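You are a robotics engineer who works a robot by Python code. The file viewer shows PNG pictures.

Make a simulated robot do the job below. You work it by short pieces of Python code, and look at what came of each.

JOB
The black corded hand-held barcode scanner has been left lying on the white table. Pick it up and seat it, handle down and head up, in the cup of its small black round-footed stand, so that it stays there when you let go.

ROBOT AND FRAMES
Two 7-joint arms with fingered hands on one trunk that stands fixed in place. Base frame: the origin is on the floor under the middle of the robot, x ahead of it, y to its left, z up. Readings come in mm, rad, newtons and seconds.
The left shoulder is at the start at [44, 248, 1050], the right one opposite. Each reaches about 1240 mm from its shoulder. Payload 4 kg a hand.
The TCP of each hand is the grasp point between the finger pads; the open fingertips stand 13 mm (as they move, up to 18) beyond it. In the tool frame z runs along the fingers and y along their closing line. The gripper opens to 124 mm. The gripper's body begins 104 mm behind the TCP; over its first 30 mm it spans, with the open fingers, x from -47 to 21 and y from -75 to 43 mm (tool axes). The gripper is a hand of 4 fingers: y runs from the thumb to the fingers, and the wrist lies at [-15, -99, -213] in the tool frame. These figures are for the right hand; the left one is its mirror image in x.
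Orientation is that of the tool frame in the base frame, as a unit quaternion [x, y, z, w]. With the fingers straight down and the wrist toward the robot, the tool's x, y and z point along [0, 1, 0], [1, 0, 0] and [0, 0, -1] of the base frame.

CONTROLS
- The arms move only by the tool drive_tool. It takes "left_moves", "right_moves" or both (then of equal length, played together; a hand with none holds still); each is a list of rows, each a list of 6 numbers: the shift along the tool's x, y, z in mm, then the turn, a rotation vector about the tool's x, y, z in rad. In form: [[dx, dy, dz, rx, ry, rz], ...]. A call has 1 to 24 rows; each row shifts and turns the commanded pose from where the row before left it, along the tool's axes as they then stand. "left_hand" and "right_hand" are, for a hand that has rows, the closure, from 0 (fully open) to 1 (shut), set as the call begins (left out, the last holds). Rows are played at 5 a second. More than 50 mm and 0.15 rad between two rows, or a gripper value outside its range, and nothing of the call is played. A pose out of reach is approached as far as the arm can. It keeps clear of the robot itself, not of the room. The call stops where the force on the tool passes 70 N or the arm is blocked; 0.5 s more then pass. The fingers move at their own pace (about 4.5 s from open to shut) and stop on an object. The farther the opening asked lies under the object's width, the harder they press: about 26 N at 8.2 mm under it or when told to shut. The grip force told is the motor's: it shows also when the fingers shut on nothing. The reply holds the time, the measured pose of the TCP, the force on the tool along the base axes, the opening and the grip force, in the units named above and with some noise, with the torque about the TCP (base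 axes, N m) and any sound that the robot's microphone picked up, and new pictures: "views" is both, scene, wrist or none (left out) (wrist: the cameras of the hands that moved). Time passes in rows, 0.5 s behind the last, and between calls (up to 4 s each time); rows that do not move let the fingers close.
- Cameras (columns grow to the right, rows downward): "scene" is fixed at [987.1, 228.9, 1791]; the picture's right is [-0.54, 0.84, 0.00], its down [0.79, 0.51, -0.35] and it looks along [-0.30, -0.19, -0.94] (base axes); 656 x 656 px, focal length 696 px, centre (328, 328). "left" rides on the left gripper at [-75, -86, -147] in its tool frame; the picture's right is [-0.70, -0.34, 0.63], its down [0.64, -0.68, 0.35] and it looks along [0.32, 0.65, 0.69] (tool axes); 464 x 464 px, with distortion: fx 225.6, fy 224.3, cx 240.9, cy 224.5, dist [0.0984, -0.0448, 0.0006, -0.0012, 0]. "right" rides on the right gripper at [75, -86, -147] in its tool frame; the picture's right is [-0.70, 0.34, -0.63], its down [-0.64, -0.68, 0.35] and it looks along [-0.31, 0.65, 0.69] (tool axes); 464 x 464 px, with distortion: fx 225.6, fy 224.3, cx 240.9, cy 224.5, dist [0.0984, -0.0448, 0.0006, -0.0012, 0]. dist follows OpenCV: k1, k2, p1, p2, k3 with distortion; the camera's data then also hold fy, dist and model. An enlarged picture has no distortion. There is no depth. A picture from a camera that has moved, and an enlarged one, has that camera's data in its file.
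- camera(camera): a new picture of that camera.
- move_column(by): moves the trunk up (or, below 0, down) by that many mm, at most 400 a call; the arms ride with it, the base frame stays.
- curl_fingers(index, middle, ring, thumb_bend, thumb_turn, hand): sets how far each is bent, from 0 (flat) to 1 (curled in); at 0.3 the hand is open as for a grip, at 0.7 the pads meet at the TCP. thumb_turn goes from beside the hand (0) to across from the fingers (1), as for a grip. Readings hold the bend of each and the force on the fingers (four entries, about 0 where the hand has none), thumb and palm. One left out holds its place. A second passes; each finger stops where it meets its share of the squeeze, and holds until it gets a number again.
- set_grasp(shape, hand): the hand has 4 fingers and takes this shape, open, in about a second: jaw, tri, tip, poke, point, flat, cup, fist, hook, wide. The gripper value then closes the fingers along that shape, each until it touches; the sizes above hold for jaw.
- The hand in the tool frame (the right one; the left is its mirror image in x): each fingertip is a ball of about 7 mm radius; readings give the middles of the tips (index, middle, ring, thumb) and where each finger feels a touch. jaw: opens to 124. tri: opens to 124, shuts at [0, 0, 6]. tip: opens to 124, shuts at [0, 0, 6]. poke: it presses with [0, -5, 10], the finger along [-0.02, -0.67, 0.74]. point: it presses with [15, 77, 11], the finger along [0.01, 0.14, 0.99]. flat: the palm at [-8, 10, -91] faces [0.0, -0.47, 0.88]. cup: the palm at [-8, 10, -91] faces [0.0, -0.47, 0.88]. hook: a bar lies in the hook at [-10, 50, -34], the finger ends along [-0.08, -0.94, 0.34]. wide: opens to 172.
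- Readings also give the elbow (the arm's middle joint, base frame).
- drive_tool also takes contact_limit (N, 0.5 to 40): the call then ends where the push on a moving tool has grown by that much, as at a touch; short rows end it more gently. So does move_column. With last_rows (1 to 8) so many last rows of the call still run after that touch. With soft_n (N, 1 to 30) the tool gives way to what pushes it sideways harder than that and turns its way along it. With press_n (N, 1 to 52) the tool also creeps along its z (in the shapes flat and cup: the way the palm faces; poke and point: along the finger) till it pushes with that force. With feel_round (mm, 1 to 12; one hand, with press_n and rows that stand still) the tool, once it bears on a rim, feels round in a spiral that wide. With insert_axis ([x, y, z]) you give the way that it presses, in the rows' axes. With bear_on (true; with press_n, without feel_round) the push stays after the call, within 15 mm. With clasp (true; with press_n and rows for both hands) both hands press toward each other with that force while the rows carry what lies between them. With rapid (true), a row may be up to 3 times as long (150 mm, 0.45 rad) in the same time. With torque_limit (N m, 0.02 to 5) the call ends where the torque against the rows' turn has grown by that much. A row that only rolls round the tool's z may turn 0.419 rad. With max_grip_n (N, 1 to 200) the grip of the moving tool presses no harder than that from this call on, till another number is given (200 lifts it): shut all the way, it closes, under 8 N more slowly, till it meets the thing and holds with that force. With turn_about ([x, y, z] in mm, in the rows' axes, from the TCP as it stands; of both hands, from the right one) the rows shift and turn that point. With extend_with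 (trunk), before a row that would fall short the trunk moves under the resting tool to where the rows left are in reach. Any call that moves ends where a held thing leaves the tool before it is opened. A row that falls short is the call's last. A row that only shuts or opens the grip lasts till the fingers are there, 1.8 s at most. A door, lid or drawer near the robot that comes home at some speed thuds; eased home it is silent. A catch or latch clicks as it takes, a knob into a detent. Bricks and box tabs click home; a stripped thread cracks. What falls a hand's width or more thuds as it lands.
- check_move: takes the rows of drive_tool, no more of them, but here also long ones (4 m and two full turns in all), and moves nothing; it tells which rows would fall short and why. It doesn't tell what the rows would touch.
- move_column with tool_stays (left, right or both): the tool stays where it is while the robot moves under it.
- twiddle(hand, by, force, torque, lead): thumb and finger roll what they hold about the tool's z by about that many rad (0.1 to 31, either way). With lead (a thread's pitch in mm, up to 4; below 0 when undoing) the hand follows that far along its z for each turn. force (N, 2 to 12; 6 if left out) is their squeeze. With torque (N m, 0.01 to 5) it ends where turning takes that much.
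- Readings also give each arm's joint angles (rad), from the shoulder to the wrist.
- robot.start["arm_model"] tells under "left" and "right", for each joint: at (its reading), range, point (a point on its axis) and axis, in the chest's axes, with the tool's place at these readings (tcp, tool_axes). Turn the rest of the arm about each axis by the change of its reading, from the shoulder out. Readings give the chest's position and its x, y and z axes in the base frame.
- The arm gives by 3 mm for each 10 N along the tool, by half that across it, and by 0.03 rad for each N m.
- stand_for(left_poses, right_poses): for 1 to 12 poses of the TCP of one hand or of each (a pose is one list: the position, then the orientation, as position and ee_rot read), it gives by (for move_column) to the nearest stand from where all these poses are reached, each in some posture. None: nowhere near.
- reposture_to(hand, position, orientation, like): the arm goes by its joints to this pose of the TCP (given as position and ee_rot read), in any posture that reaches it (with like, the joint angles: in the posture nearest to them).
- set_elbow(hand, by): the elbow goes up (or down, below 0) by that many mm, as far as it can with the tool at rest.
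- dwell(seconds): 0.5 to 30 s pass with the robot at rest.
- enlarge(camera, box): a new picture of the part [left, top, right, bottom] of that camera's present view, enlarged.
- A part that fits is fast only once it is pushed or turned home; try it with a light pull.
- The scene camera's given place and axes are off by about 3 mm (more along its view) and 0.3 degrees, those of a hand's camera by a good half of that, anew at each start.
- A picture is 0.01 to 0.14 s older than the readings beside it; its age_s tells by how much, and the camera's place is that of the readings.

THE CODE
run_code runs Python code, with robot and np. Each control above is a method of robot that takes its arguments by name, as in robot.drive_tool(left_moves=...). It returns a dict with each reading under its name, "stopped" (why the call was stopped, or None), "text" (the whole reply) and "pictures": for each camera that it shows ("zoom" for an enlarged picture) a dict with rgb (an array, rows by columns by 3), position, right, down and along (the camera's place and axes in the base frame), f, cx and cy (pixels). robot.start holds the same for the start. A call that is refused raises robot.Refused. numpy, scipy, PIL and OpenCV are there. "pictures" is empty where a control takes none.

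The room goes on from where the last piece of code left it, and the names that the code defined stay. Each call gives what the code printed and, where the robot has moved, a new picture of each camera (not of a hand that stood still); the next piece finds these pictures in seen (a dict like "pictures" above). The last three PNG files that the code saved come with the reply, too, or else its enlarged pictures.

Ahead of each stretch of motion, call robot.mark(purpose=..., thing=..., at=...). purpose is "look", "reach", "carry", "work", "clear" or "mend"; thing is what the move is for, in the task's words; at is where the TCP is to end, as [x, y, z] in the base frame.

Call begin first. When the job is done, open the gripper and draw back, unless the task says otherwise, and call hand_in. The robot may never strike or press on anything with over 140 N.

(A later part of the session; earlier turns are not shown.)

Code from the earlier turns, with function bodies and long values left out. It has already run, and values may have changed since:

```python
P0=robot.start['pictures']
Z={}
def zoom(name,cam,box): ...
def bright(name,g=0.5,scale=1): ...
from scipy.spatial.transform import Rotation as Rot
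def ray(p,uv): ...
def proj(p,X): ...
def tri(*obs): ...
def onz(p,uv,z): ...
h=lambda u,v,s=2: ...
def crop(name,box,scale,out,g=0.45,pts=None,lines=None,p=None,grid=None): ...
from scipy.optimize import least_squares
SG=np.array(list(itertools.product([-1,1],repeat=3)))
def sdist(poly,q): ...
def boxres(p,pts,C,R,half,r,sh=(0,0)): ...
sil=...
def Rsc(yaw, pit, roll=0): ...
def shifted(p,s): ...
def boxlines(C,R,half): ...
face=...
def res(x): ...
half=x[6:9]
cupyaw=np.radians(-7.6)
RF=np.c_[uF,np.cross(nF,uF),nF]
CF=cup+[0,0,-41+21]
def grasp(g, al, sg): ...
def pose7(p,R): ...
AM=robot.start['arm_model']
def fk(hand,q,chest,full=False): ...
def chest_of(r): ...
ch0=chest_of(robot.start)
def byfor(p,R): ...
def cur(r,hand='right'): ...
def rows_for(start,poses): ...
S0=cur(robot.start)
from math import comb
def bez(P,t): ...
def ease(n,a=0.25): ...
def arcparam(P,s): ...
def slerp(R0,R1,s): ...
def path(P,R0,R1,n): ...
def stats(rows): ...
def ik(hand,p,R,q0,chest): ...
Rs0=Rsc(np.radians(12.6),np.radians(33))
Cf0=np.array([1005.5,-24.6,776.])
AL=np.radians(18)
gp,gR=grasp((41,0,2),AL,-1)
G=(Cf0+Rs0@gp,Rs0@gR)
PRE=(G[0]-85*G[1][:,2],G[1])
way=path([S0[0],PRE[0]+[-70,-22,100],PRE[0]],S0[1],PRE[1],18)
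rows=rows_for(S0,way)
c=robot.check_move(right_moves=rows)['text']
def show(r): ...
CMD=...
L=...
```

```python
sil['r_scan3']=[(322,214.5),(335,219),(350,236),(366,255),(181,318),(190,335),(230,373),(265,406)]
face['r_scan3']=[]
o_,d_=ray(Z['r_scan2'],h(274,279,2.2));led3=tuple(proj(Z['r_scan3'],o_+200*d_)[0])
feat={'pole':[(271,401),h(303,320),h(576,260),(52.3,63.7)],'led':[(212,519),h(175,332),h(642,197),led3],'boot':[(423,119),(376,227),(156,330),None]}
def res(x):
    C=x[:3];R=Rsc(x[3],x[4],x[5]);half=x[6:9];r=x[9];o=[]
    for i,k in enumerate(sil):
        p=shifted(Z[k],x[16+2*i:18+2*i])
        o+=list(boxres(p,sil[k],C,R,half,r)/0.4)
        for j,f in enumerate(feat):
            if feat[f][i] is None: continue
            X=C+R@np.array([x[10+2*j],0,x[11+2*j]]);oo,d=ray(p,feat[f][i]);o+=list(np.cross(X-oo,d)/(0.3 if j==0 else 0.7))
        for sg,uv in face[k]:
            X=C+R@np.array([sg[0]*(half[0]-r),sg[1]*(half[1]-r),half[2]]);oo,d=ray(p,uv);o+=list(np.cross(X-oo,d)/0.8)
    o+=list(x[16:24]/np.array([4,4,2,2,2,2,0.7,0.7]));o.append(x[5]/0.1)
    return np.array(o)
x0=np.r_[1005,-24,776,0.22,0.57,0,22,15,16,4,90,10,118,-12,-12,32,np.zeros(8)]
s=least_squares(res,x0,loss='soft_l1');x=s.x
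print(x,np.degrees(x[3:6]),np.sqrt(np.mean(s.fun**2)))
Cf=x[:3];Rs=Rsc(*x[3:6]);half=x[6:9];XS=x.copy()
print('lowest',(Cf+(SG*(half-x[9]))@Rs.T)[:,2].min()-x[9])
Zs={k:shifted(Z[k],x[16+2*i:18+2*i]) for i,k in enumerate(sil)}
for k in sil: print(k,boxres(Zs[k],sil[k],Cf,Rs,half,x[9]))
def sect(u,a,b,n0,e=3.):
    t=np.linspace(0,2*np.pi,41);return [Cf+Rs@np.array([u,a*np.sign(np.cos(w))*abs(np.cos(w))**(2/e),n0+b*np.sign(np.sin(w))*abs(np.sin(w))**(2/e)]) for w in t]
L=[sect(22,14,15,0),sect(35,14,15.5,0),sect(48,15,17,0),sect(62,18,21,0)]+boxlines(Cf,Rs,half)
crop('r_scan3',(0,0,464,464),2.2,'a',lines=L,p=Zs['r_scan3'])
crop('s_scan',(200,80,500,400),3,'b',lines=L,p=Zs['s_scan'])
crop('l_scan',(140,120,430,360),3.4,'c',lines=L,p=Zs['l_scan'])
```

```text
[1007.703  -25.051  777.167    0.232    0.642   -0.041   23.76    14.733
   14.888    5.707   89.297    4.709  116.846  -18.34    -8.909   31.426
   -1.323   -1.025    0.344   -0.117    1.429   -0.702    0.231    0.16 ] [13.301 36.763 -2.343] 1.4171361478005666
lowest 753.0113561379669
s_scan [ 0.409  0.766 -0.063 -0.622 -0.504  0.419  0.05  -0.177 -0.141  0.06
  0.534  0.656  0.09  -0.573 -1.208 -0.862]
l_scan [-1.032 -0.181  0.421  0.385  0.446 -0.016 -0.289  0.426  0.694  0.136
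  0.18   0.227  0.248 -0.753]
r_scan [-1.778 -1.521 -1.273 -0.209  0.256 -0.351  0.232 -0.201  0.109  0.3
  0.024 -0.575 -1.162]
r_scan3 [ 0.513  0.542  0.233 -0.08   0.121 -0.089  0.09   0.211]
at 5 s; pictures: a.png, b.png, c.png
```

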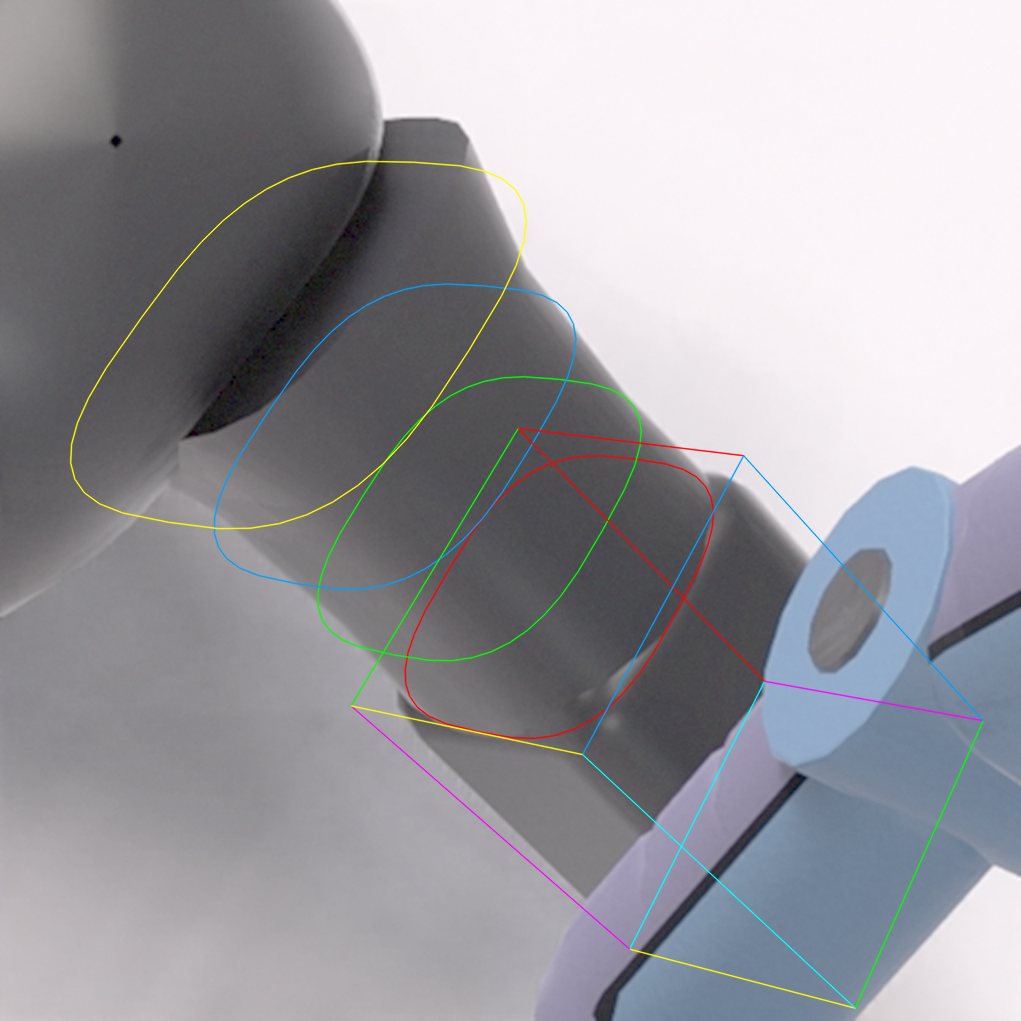

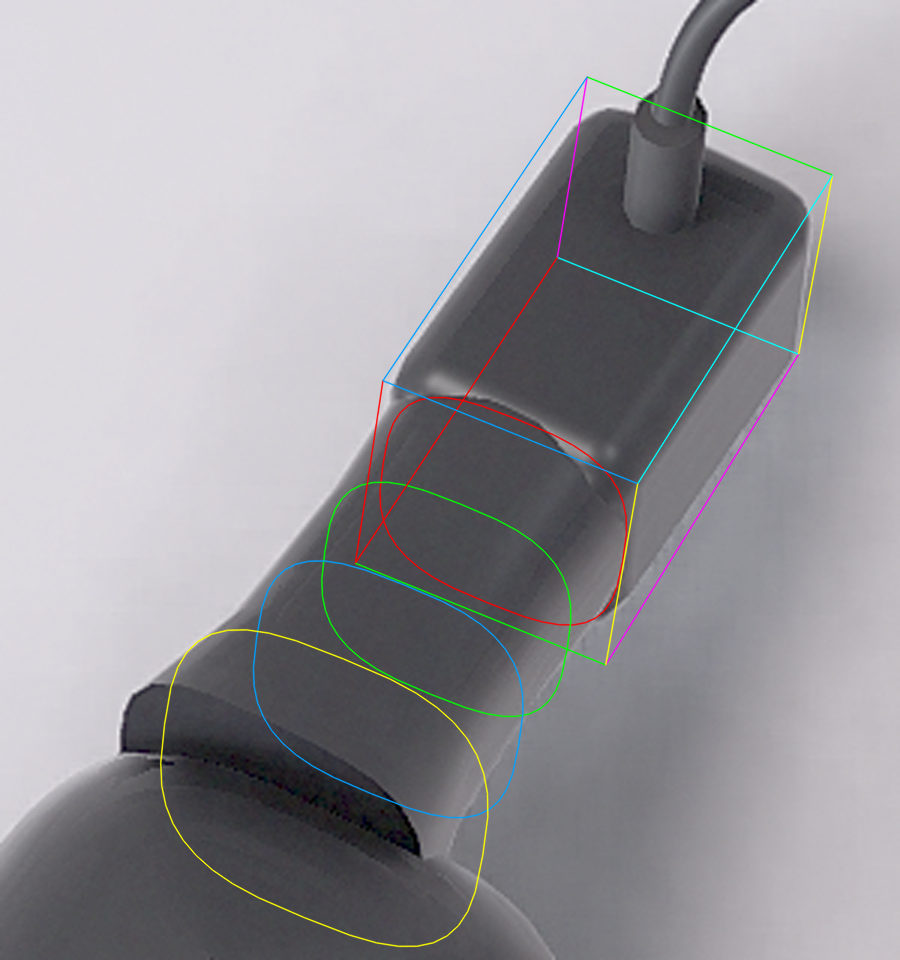

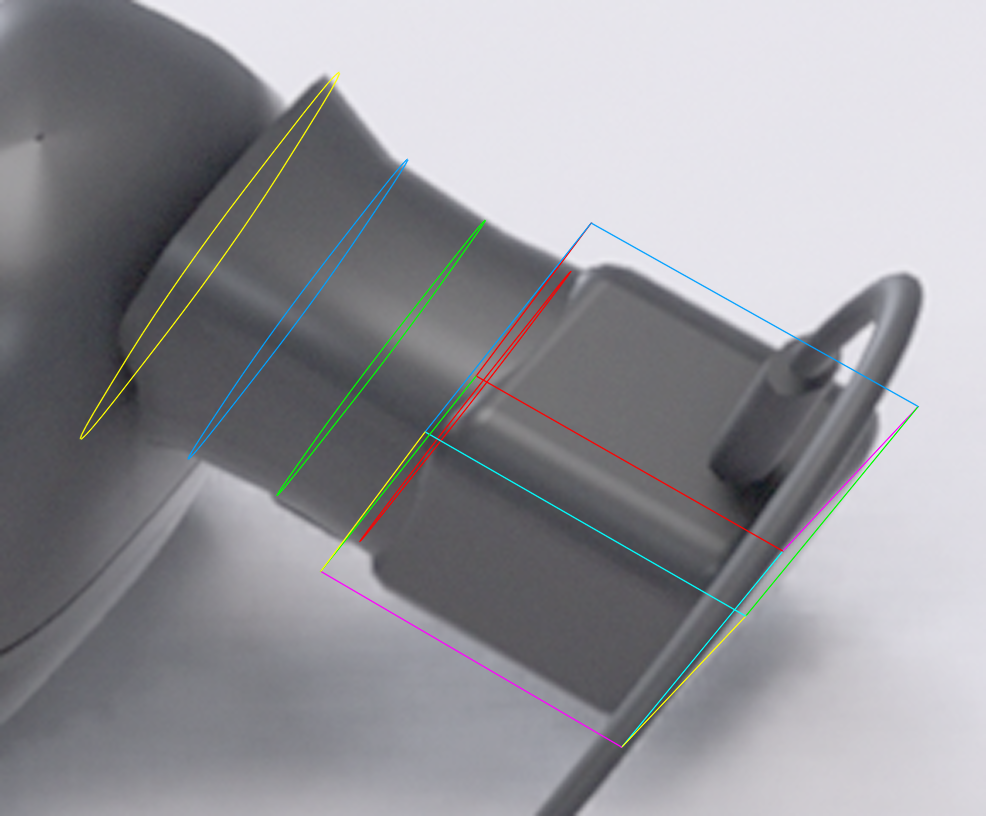

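```python
def corners(half,r,shear,tap):
    c=SG*(half-r);c=c.astype(float)
    c[:,1]+=SG[:,1]*SG[:,0]*tap[0];c[:,2]+=SG[:,2]*SG[:,0]*tap[1]
    c[:,0]+=shear*c[:,2];return c
def hullres(p,pts,X,r):
    C=X.mean(0);w=C-p['position'];D=np.linalg.norm(w);w=w/D;e1=np.cross(p['down'],w);e1/=np.linalg.norm(e1);e2=np.cross(w,e1)
    Y=X-p['position'];poly=np.c_[Y@e1,Y@e2]/(Y@w)[:,None]*D
    d=np.array([ray(p,q)[1] for q in pts]);q=np.c_[d@e1,d@e2]/(d@w)[:,None]*D
    return sdist(poly,q)-r
def res2(x,ws,wt):
    C=x[:3];R=Rsc(x[3],x[4],x[5]);half=x[6:9];r=x[9];o=[];c=corners(half,r,x[24],x[25:27])
    for i,k in enumerate(sil):
        p=shifted(Z[k],x[16+2*i:18+2*i])
        o+=list(hullres(p,sil[k],C+c@R.T,r)/0.4)
        for j,f in enumerate(feat):
            if feat[f][i] is None: continue
            X=C+R@np.array([x[10+2*j],0,x[11+2*j]]);oo,d=ray(p,feat[f][i]);o+=list(np.cross(X-oo,d)/(0.3 if j==0 else 0.7))
        for sg,uv in face[k]:
            idx=[tuple(a) for a in SG].index((sg[0],sg[1],1))
            X=C+R@(c[idx]+[0,0,r]);oo,d=ray(p,uv);o+=list(np.cross(X-oo,d)/1.2)
    o+=list(x[16:24]/np.array([4,4,2,2,2,2,0.7,0.7]));o.append(x[5]/0.1)
    o+=[x[24]/ws,x[25]/wt,x[26]/wt]
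    return np.array(o)
FIT={}
for ws,wt in((1e-4,1e-3),(0.5,1e-3),(1e-4,3),(0.5,3)):
    s=least_squares(res2,np.r_[XS,0,0,0],loss='soft_l1',args=(ws,wt));x=s.x;FIT[ws,wt]=x
    print(ws,wt,x,np.degrees(x[3:6]),s.cost)
```

```text
0.0001 0.001 [1007.816  -25.194  776.655    0.236    0.658   -0.044   23.557   14.705
   14.826    5.556   89.648    3.551  116.833  -19.917   -8.152   31.578
   -1.531   -0.73     0.289    0.068    1.586   -0.527    0.211    0.148
    0.       0.      -0.   ] [13.5   37.684 -2.508] 57.48307567340659
0.5 0.001 [1007.85   -25.385  776.225    0.235    0.655   -0.042   23.336   14.647
   14.97     5.477   89.733    3.722  117.136  -19.619   -8.062   31.381
   -1.804   -0.55     0.104    0.105    1.606   -0.015    0.232    0.092
    0.034    0.      -0.   ] [13.455 37.502 -2.408] 56.839052850754335
0.0001 3 [1007.888  -25.186  776.669    0.236    0.661   -0.047   23.599   14.787
   14.754    5.619   89.592    3.299  116.68   -20.293   -8.119   31.689
   -1.536   -0.774    0.29     0.127    1.597   -0.535    0.229    0.154
    0.       0.138   -0.343] [13.538 37.878 -2.67 ] 57.15642271001526
0.5 3 [1007.86   -25.369  776.231    0.235    0.658   -0.044   23.365   14.722
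   14.844    5.477   89.717    3.399  117.012  -20.089   -7.984   31.485
   -1.783   -0.612    0.136    0.162    1.613   -0.008    0.242    0.095
    0.033    0.166   -0.303] [13.473 37.723 -2.529] 56.52210607593331
at 5 s; pictures: none, as the robot has not moved
```

```python
Rs1=Rsc(np.radians(13.2),np.radians(36.5),np.radians(-1));Cf1=np.array([1007.7,-25.1,777.])
AL=np.radians(16.5)
gp,gR=grasp((45,0,2),AL,-1)
G=(Cf1+Rs1@gp,Rs1@gR)
way=path([CMD[0],G[0]-45*G[1][:,2],G[0]+[0,-0.5,-1]],CMD[1],G[1],8)
rows=rows_for(CMD,way);print(stats(rows),G[0])
robot.mark(purpose='reach',thing='barcode scanner',at=[float(v) for v in G[0]])
r=robot.drive_tool(right_moves=rows);show(r);CMD=way[-1]
```

```text
(np.float64(12.505091853767944), np.float64(0.013512443928048377)) [1041.752  -17.077  805.374]
stopped None
clock: 6.7
right_position: [1040.2, -16.1, 808.2]
right_ee_rot: [0.979, 0.109, 0.173, -0.013]
right_ft_force: [0.6, -0.2, 0.1]
right_moment: [0.01, 0.03, 0.01]
right_grip_width: 80.0
right_gripper_force: 0.1
right_shape: jaw
right_bend: [0.44, 0.44, 0.44, 0.45, 0.99]
right_finger forces: [0.1, 0.0, 0.0, 0.0, 0.0, 0.0]
right_fingertips: [[8.7, 46.6, 4.0], [-9.2, 47.4, 4.9], [-25.0, 47.8, 0.3], [-0.4, -47.7, 3.9]]
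right_joint angles: [1.658, 0.087, -1.489, 0.885, 0.735, -1.676, 2.224]
right_elbow: [564.4, -258.8, 1010.9]
right joints allow a turn about the tool's z of: [0.698, -1.92]
trunk travel left (down, up): [-214.0, 264.0]
chest position: [12.1, 3.7, 1053.5]
chest axes: [[0.985, -0.0006, -0.1728], [0.0, 1.0, -0.0032], [0.1728, 0.0032, 0.985]]
at 7 s; pictures: scene, right
```

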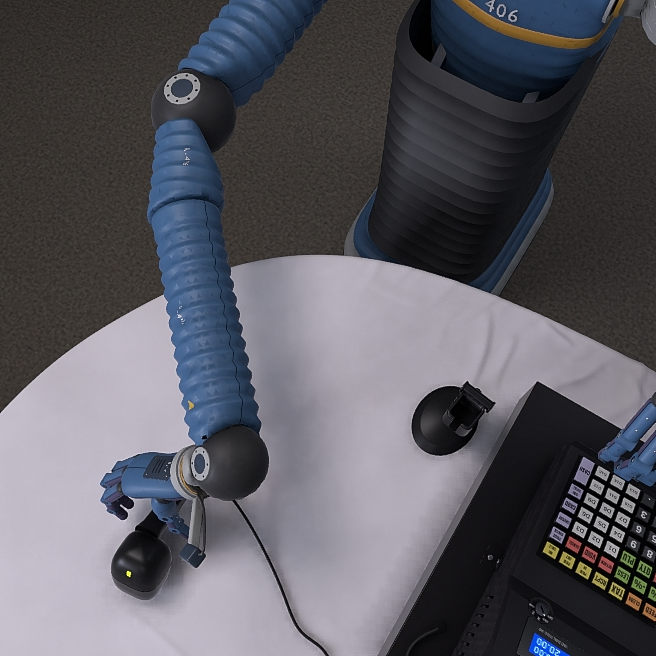

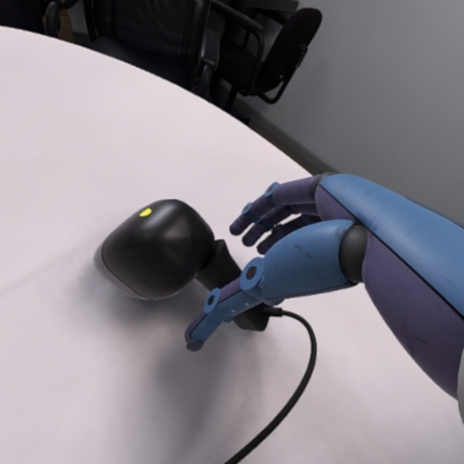

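```python
zoom('r_scan4','right',[195,240,295,340])
zoom('r_scan5','right',[85,160,295,370])
zoom('s_hand','scene',[90,460,220,590])
r=robot.dwell(seconds=0.5);p,R=cur(r);print(p,Rs1.T@(p-Cf1))
tips=[p+R@np.array(t) for t in r['right_fingertips']]
cl=[p+R@np.array(t) for t in ([8,22,5],[-9,22,5],[-25,22,0],[0,-22,6])]
print((np.array(cl)-Cf1)@Rs1)
crop('r_scan4',(0,0,464,464),2.2,'a',grid=20)
crop('r_scan5',(0,0,464,464),2.2,'b',pts=tips+cl,lines=boxlines(Cf,Rs,half))
crop('s_hand',(0,0,656,656),1.5,'c',pts=tips+cl)
import os,glob
for f in ('r_scan4','r_scan5','s_hand'): os.remove(f+'.png')
```

```text
r_scan4 (464, 464, 3) {'position': array([1039.3,   73. ,  971.4]), 'right': array([-0.778, -0.513,  0.361]), 'down': array([-0.622,  0.555, -0.552]), 'along': array([ 0.083, -0.654, -0.751]), 'f': 1051.8, 'cx': 212.9, 'cy': -69.1, 'age_s': 0.041}
r_scan5 (464, 464, 3) {'position': array([1039.3,   73. ,  971.4]), 'right': array([-0.778, -0.513,  0.361]), 'down': array([-0.622,  0.555, -0.552]), 'along': array([ 0.083, -0.654, -0.751]), 'f': 509.4, 'cx': 340.7, 'cy': 144.8, 'age_s': 0.041}
s_hand (656, 656, 3) {'position': array([ 987.1,  228.9, 1791. ]), 'right': array([-0.541,  0.841,  0.   ]), 'down': array([ 0.787,  0.506, -0.353]), 'along': array([-0.297, -0.191, -0.936]), 'f': 3512.3, 'cx': 1201.0, 'cy': -666.1, 'age_s': 0.043}
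[1040.2  -15.9  808.3] [45.742  1.446  5.116]
[[ 51.957 -20.554  -1.981]
 [ 35.661 -20.537   2.859]
 [ 21.746 -20.529  12.207]
 [ 44.064  23.456  -0.609]]
at 7 s; pictures: scene, a.png, b.png, c.png
```

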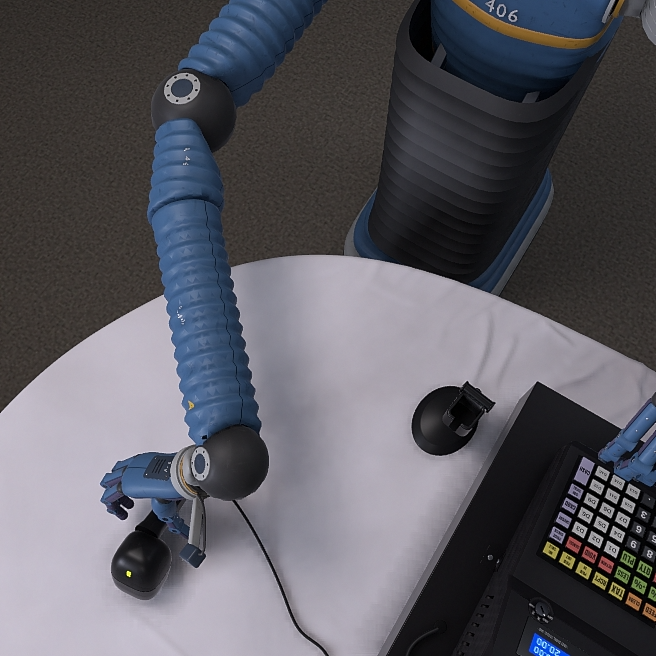

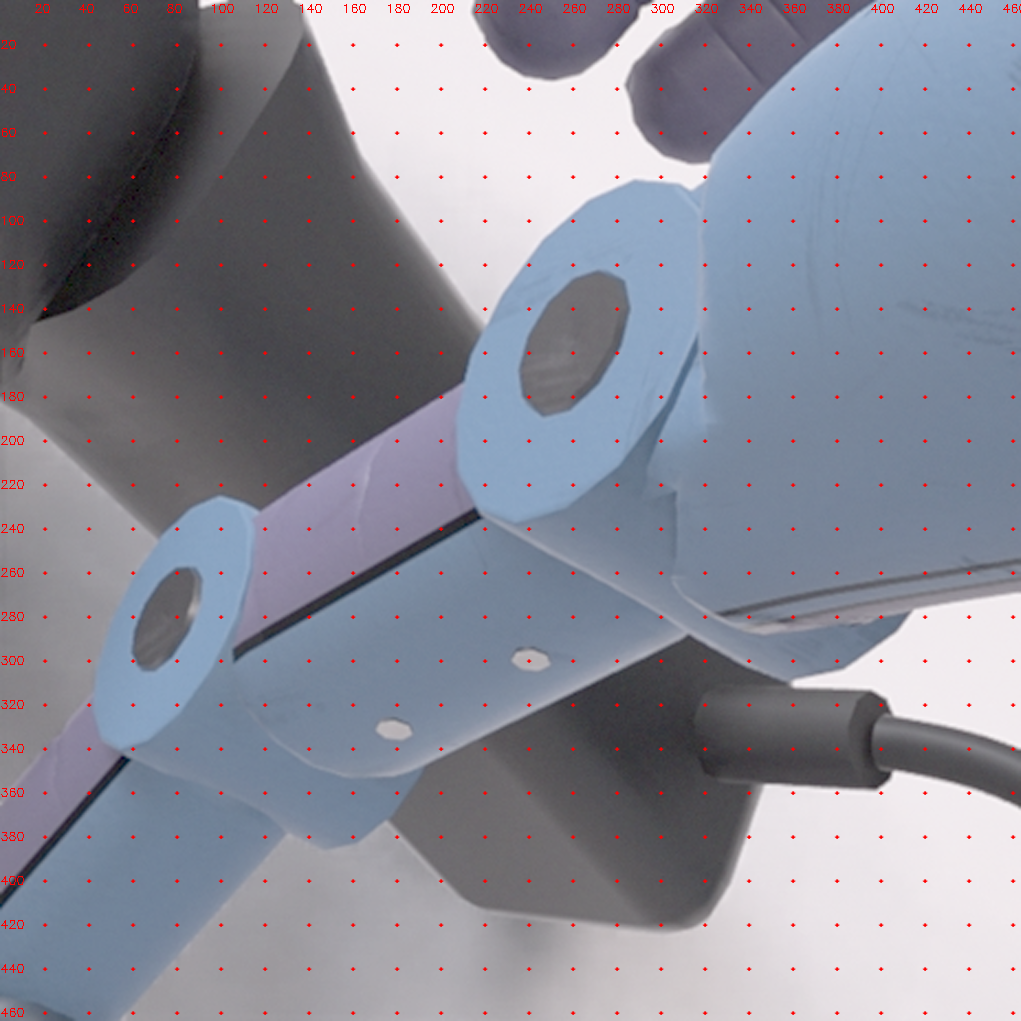

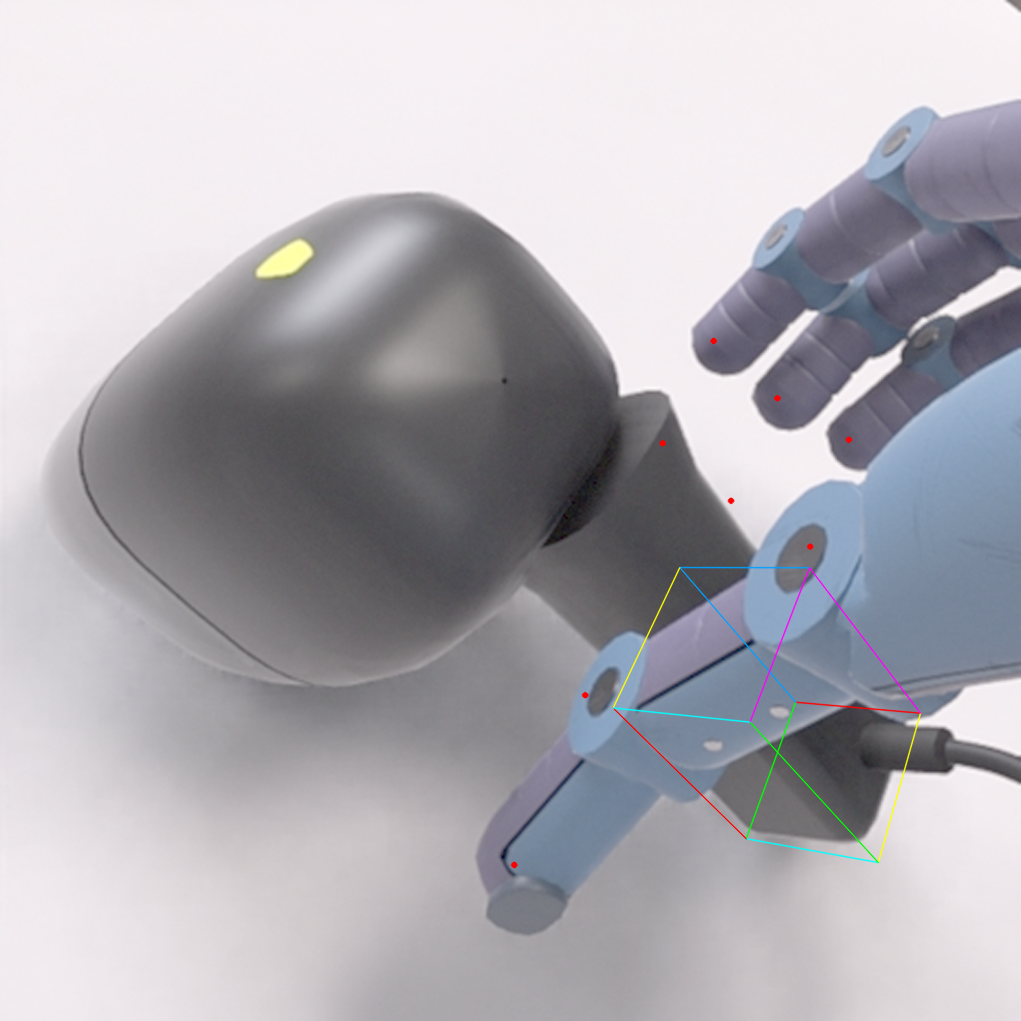

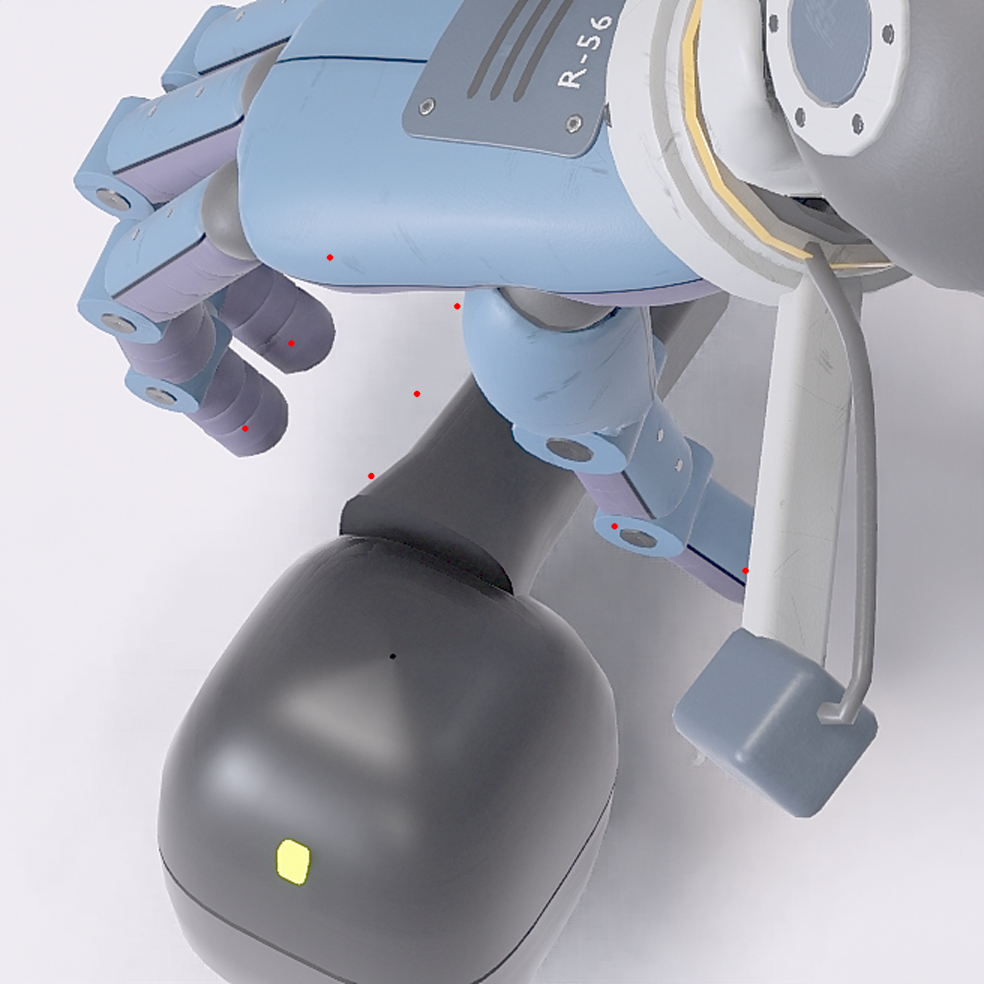

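```python
PG0=cur(r)
tgt=(CMD[0]+CMD[1]@np.array([0,0.8,3.5]),CMD[1])
rows=[[0,0.4,1.75,0,0,0]]*2+[[0]*6]*9
robot.mark(purpose='reach',thing='barcode scanner',at=[float(v) for v in G[0]])
r=robot.drive_tool(right_moves=rows,right_hand=1.0);show(r);CMD=tgt
zoom('r_g1','right',[85,160,295,370]);os.remove('r_g1.png')
crop('r_g1',(0,0,464,464),2.2,'b',lines=boxlines(Cf,Rs,half),pts=[Cf+Rs@np.array([XS[10+2*j],0,XS[11+2*j]]) for j in range(3)])
```

```text
stopped None
clock: 9.6
right_position: [1042.3, -18.1, 805.1]
right_ee_rot: [0.979, 0.109, 0.173, -0.013]
right_ft_force: [-0.8, -0.6, 0.7]
right_mean force: [-0.15, 0.01, 0.07]
right_moment: [0.01, 0.02, 0.02]
right_grip_width: 27.4
right_gripper_force: 26.4
right_shape: jaw
right_bend: [0.59, 0.61, 0.61, 0.63, 1.0]
right_finger forces: [13.8, 7.3, 4.5, 0.1, 25.2, 0.0]
right_fingertips: [[7.3, 23.2, 3.5], [-9.2, 21.7, 3.8], [-25.8, 20.6, 1.2], [0.5, -18.2, 7.3]]
right_touch: [[9.1, 19.8, 3.8], [-8.7, 18.0, 4.9], [-24.9, 16.4, 0.6], [1.2, -9.6, -1.5]]
right_joint angles: [1.655, 0.084, -1.489, 0.876, 0.731, -1.669, 2.22]
right_elbow: [560.8, -253.5, 1010.2]
right joints allow a turn about the tool's z of: [0.698, -1.92]
trunk travel left (down, up): [-214.0, 264.0]
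chest position: [11.9, 3.8, 1053.5]
chest axes: [[0.985, -0.0005, -0.1726], [0.0, 1.0, -0.0033], [0.1726, 0.0033, 0.985]]
r_g1 (464, 464, 3) {'position': array([1041.8,   73.2,  968.3]), 'right': array([-0.778, -0.513,  0.361]), 'down': array([-0.622,  0.555, -0.551]), 'along': array([ 0.082, -0.654, -0.752]), 'f': 509.4, 'cx': 340.7, 'cy': 144.8, 'age_s': 0.036}
at 10 s; pictures: scene, right, b.png
```

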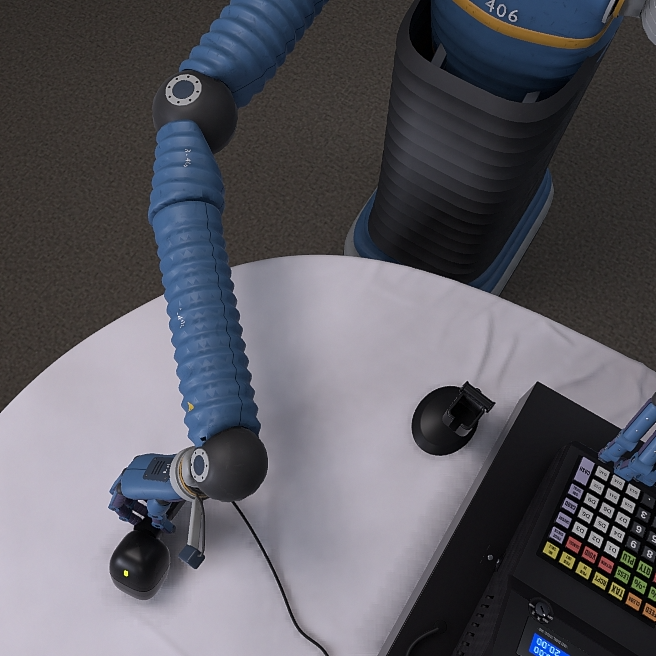

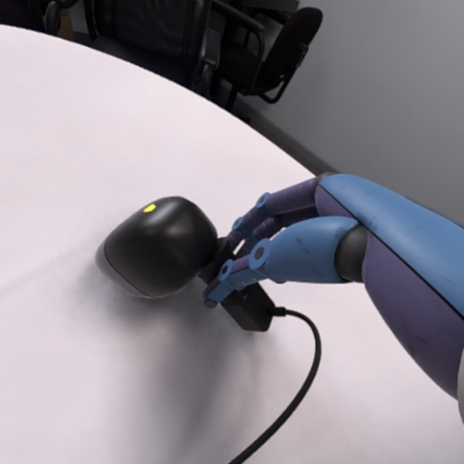

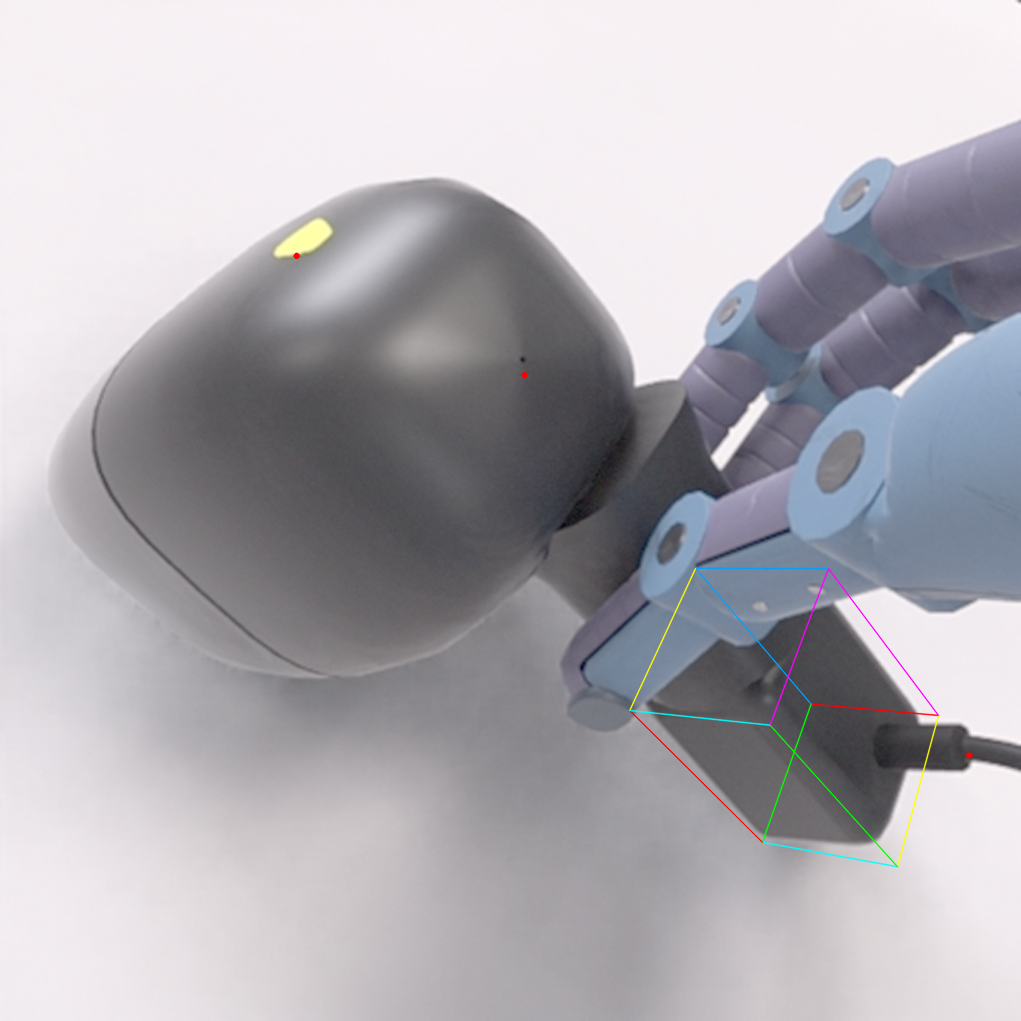

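```python
PG=cur(r)
zoom('r_g2','right',[205,255,295,345]);os.remove('r_g2.png')
def nlerpR(s): return Rsc(np.radians(13.2)+s*(np.pi+cupyaw-np.radians(13.2)),np.radians(36.5+53.5*s),np.radians(-1)*(1-s))@gR
W=np.array([775,250,958.])
Pc=[CMD[0],CMD[0]+[-5,0,150],W+[110,-90,15],W]
n=24;s=ease(n,0.2);t=arcparam(Pc,s)
sr=np.r_[0,0,ease(n-2,0.1)]
way=[(bez(Pc,a),nlerpR(b)) for a,b in zip(t,sr*0.97)]
rows=rows_for(CMD,way);print(stats(rows));print(np.array([w[0] for w in way]).round())
c=robot.check_move(right_moves=rows)['text'];print(c)
if c.startswith('every') and stats(rows)[1]<0.15:
    robot.mark(purpose='carry',thing='barcode scanner',at=[692.,263.,886.])
    r=robot.drive_tool(right_moves=rows);show(r);CMD=way[-1];print(CMD[0],Rot.from_matrix(CMD[1]).as_quat())
```

```text
r_g2 (464, 464, 3) {'position': array([1041.8,   73.2,  968.3]), 'right': array([-0.778, -0.513,  0.361]), 'down': array([-0.622,  0.555, -0.551]), 'along': array([ 0.082, -0.654, -0.752]), 'f': 1170.5, 'cx': 185.1, 'cy': -153.8, 'age_s': 0.036}
(np.float64(22.202587403385145), np.float64(0.1401393204953678))
[[1043.  -18.  805.]
 [1042.  -18.  815.]
 [1040.  -16.  831.]
 [1035.  -11.  850.]
 [1028.   -3.  869.]
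 [1018.    7.  886.]
 [1007.   20.  901.]
 [ 994.   33.  913.]
 [ 981.   48.  924.]
 [ 967.   62.  932.]
 [ 953.   78.  940.]
 [ 938.   93.  946.]
 [ 923.  109.  950.]
 [ 908.  125.  954.]
 [ 892.  140.  957.]
 [ 877.  156.  960.]
 [ 861.  172.  961.]
 [ 845.  187.  962.]
 [ 829.  202.  962.]
 [ 813.  217.  961.]
 [ 798.  231.  961.]
 [ 786.  241.  959.]
 [ 778.  248.  958.]
 [ 775.  250.  958.]]
every row is in reach
right fingertips at the last pose, as now bent (base frame): [[772.0, 276.0, 968.0], [777.0, 273.0, 952.0], [785.0, 270.0, 936.0], [763.0, 235.0, 959.0]]
stopped None
clock: 14.9
right_position: [774.0, 249.8, 960.5]
right_ee_rot: [0.089, 0.805, 0.065, -0.583]
right_ft_force: [0.7, 0.4, -2.0]
right_moment: [-0.06, -0.09, 0.0]
right_grip_width: 27.4
right_gripper_force: 26.2
right_shape: jaw
right_bend: [0.59, 0.61, 0.62, 0.63, 1.0]
right_finger forces: [14.1, 7.9, 5.4, 0.0, 26.4, 0.0]
right_fingertips: [[7.3, 23.2, 3.5], [-9.2, 21.7, 3.8], [-26.7, 21.1, 0.3], [0.5, -18.2, 7.3]]
right_touch: [[9.6, 20.0, 3.7], [-8.4, 18.5, 4.6], [-24.5, 16.1, -0.8], [0.7, -10.5, -0.2]]
right_joint angles: [1.545, -0.098, -1.068, 0.658, 2.361, -1.621, -0.063]
right_elbow: [553.2, -166.4, 966.1]
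right joints allow a turn about the tool's z of: [1.571, -0.524]
trunk travel left (down, up): [-214.0, 264.0]
chest position: [12.1, 4.2, 1054.3]
chest axes: [[0.985, -0.0007, -0.1726], [0.0, 1.0, -0.0038], [0.1726, 0.0038, 0.985]]
[775. 250. 958.] [ 0.087  0.805  0.063 -0.584]
at 15 s; pictures: scene, right, 129_zoom.png
```

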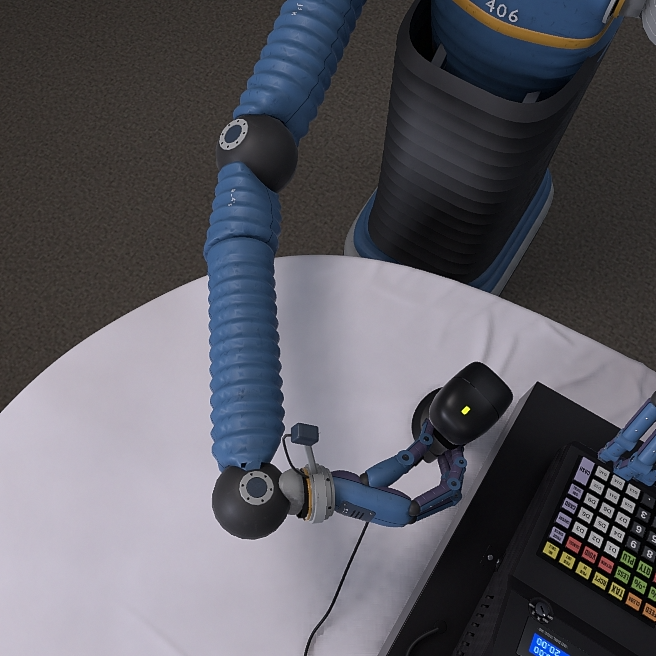

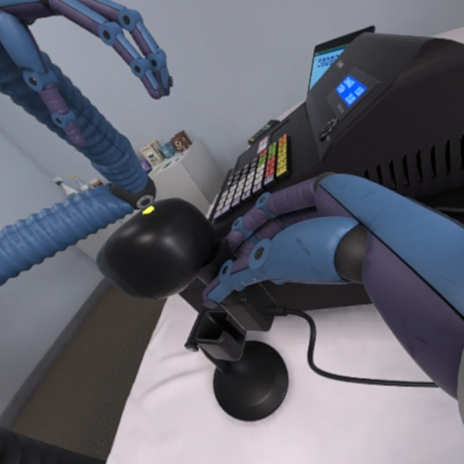

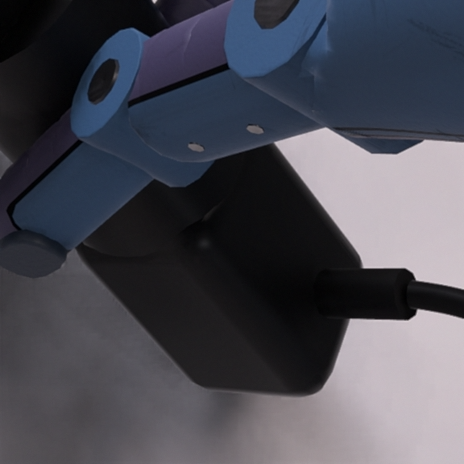

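```python
def zq(name,cam,box):
    zoom(name,cam,box);os.remove(name+'.png')
PW=cur(r);rW=r
zq('r_w1','right',[205,255,295,345])
zq('r_w2','right',[178,295,256,373])
zq('r_w3','right',[85,160,295,370])
zq('s_w','scene',[400,350,520,470])
lp=robot.camera(camera='left')['pictures']['left'];Z['l_full']=lp
print(proj(lp,[PW[0],PW[0]-[0,0,70]]))
c=proj(lp,[PW[0]+[-20,0,0]])[0]
l=int(min(c[0]-70,464-140));t=int(c[1]-70)
zq('l_w','left',[l,t,l+140,t+140])
crop('r_w1',(0,0,464,464),2.2,'a',grid=20,g=0.4)
crop('r_w2',(0,0,464,464),2.2,'b',grid=20,g=0.4)
crop('l_w',(0,0,464,464),2.2,'c',grid=20,g=0.45)
```

```text
r_w1 (464, 464, 3) {'position': array([ 867.5,  142.2, 1077.5]), 'right': array([ 0.872,  0.152, -0.465]), 'down': array([-0.274, -0.636, -0.722]), 'along': array([-0.406,  0.757, -0.513]), 'f': 1170.5, 'cx': 185.1, 'cy': -153.8, 'age_s': 0.027}
r_w2 (464, 464, 3) {'position': array([ 867.5,  142.2, 1077.5]), 'right': array([ 0.872,  0.152, -0.465]), 'down': array([-0.274, -0.636, -0.722]), 'along': array([-0.406,  0.757, -0.513]), 'f': 1363.0, 'cx': 373.3, 'cy': -415.2, 'age_s': 0.027}
r_w3 (464, 464, 3) {'position': array([ 867.5,  142.2, 1077.5]), 'right': array([ 0.872,  0.152, -0.465]), 'down': array([-0.274, -0.636, -0.722]), 'along': array([-0.406,  0.757, -0.513]), 'f': 509.4, 'cx': 340.7, 'cy': 144.8, 'age_s': 0.027}
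s_w (656, 656, 3) {'position': array([ 987.1,  228.9, 1791. ]), 'right': array([-0.541,  0.841,  0.   ]), 'down': array([ 0.787,  0.506, -0.353]), 'along': array([-0.297, -0.191, -0.936]), 'f': 3804.9, 'cx': -393.6, 'cy': -120.3, 'age_s': 0.03}
[[372.062 158.116]
 [383.375 183.149]]
l_w (464, 464, 3) {'position': array([ 576.4,  329.1, 1248.3]), 'right': array([-0.338, -0.696, -0.634]), 'down': array([-0.682,  0.645, -0.344]), 'along': array([ 0.648,  0.316, -0.693]), 'f': 765.6, 'cx': -230.5, 'cy': 428.5, 'age_s': 0.048}
at 15 s; pictures: a.png, b.png, c.png
```

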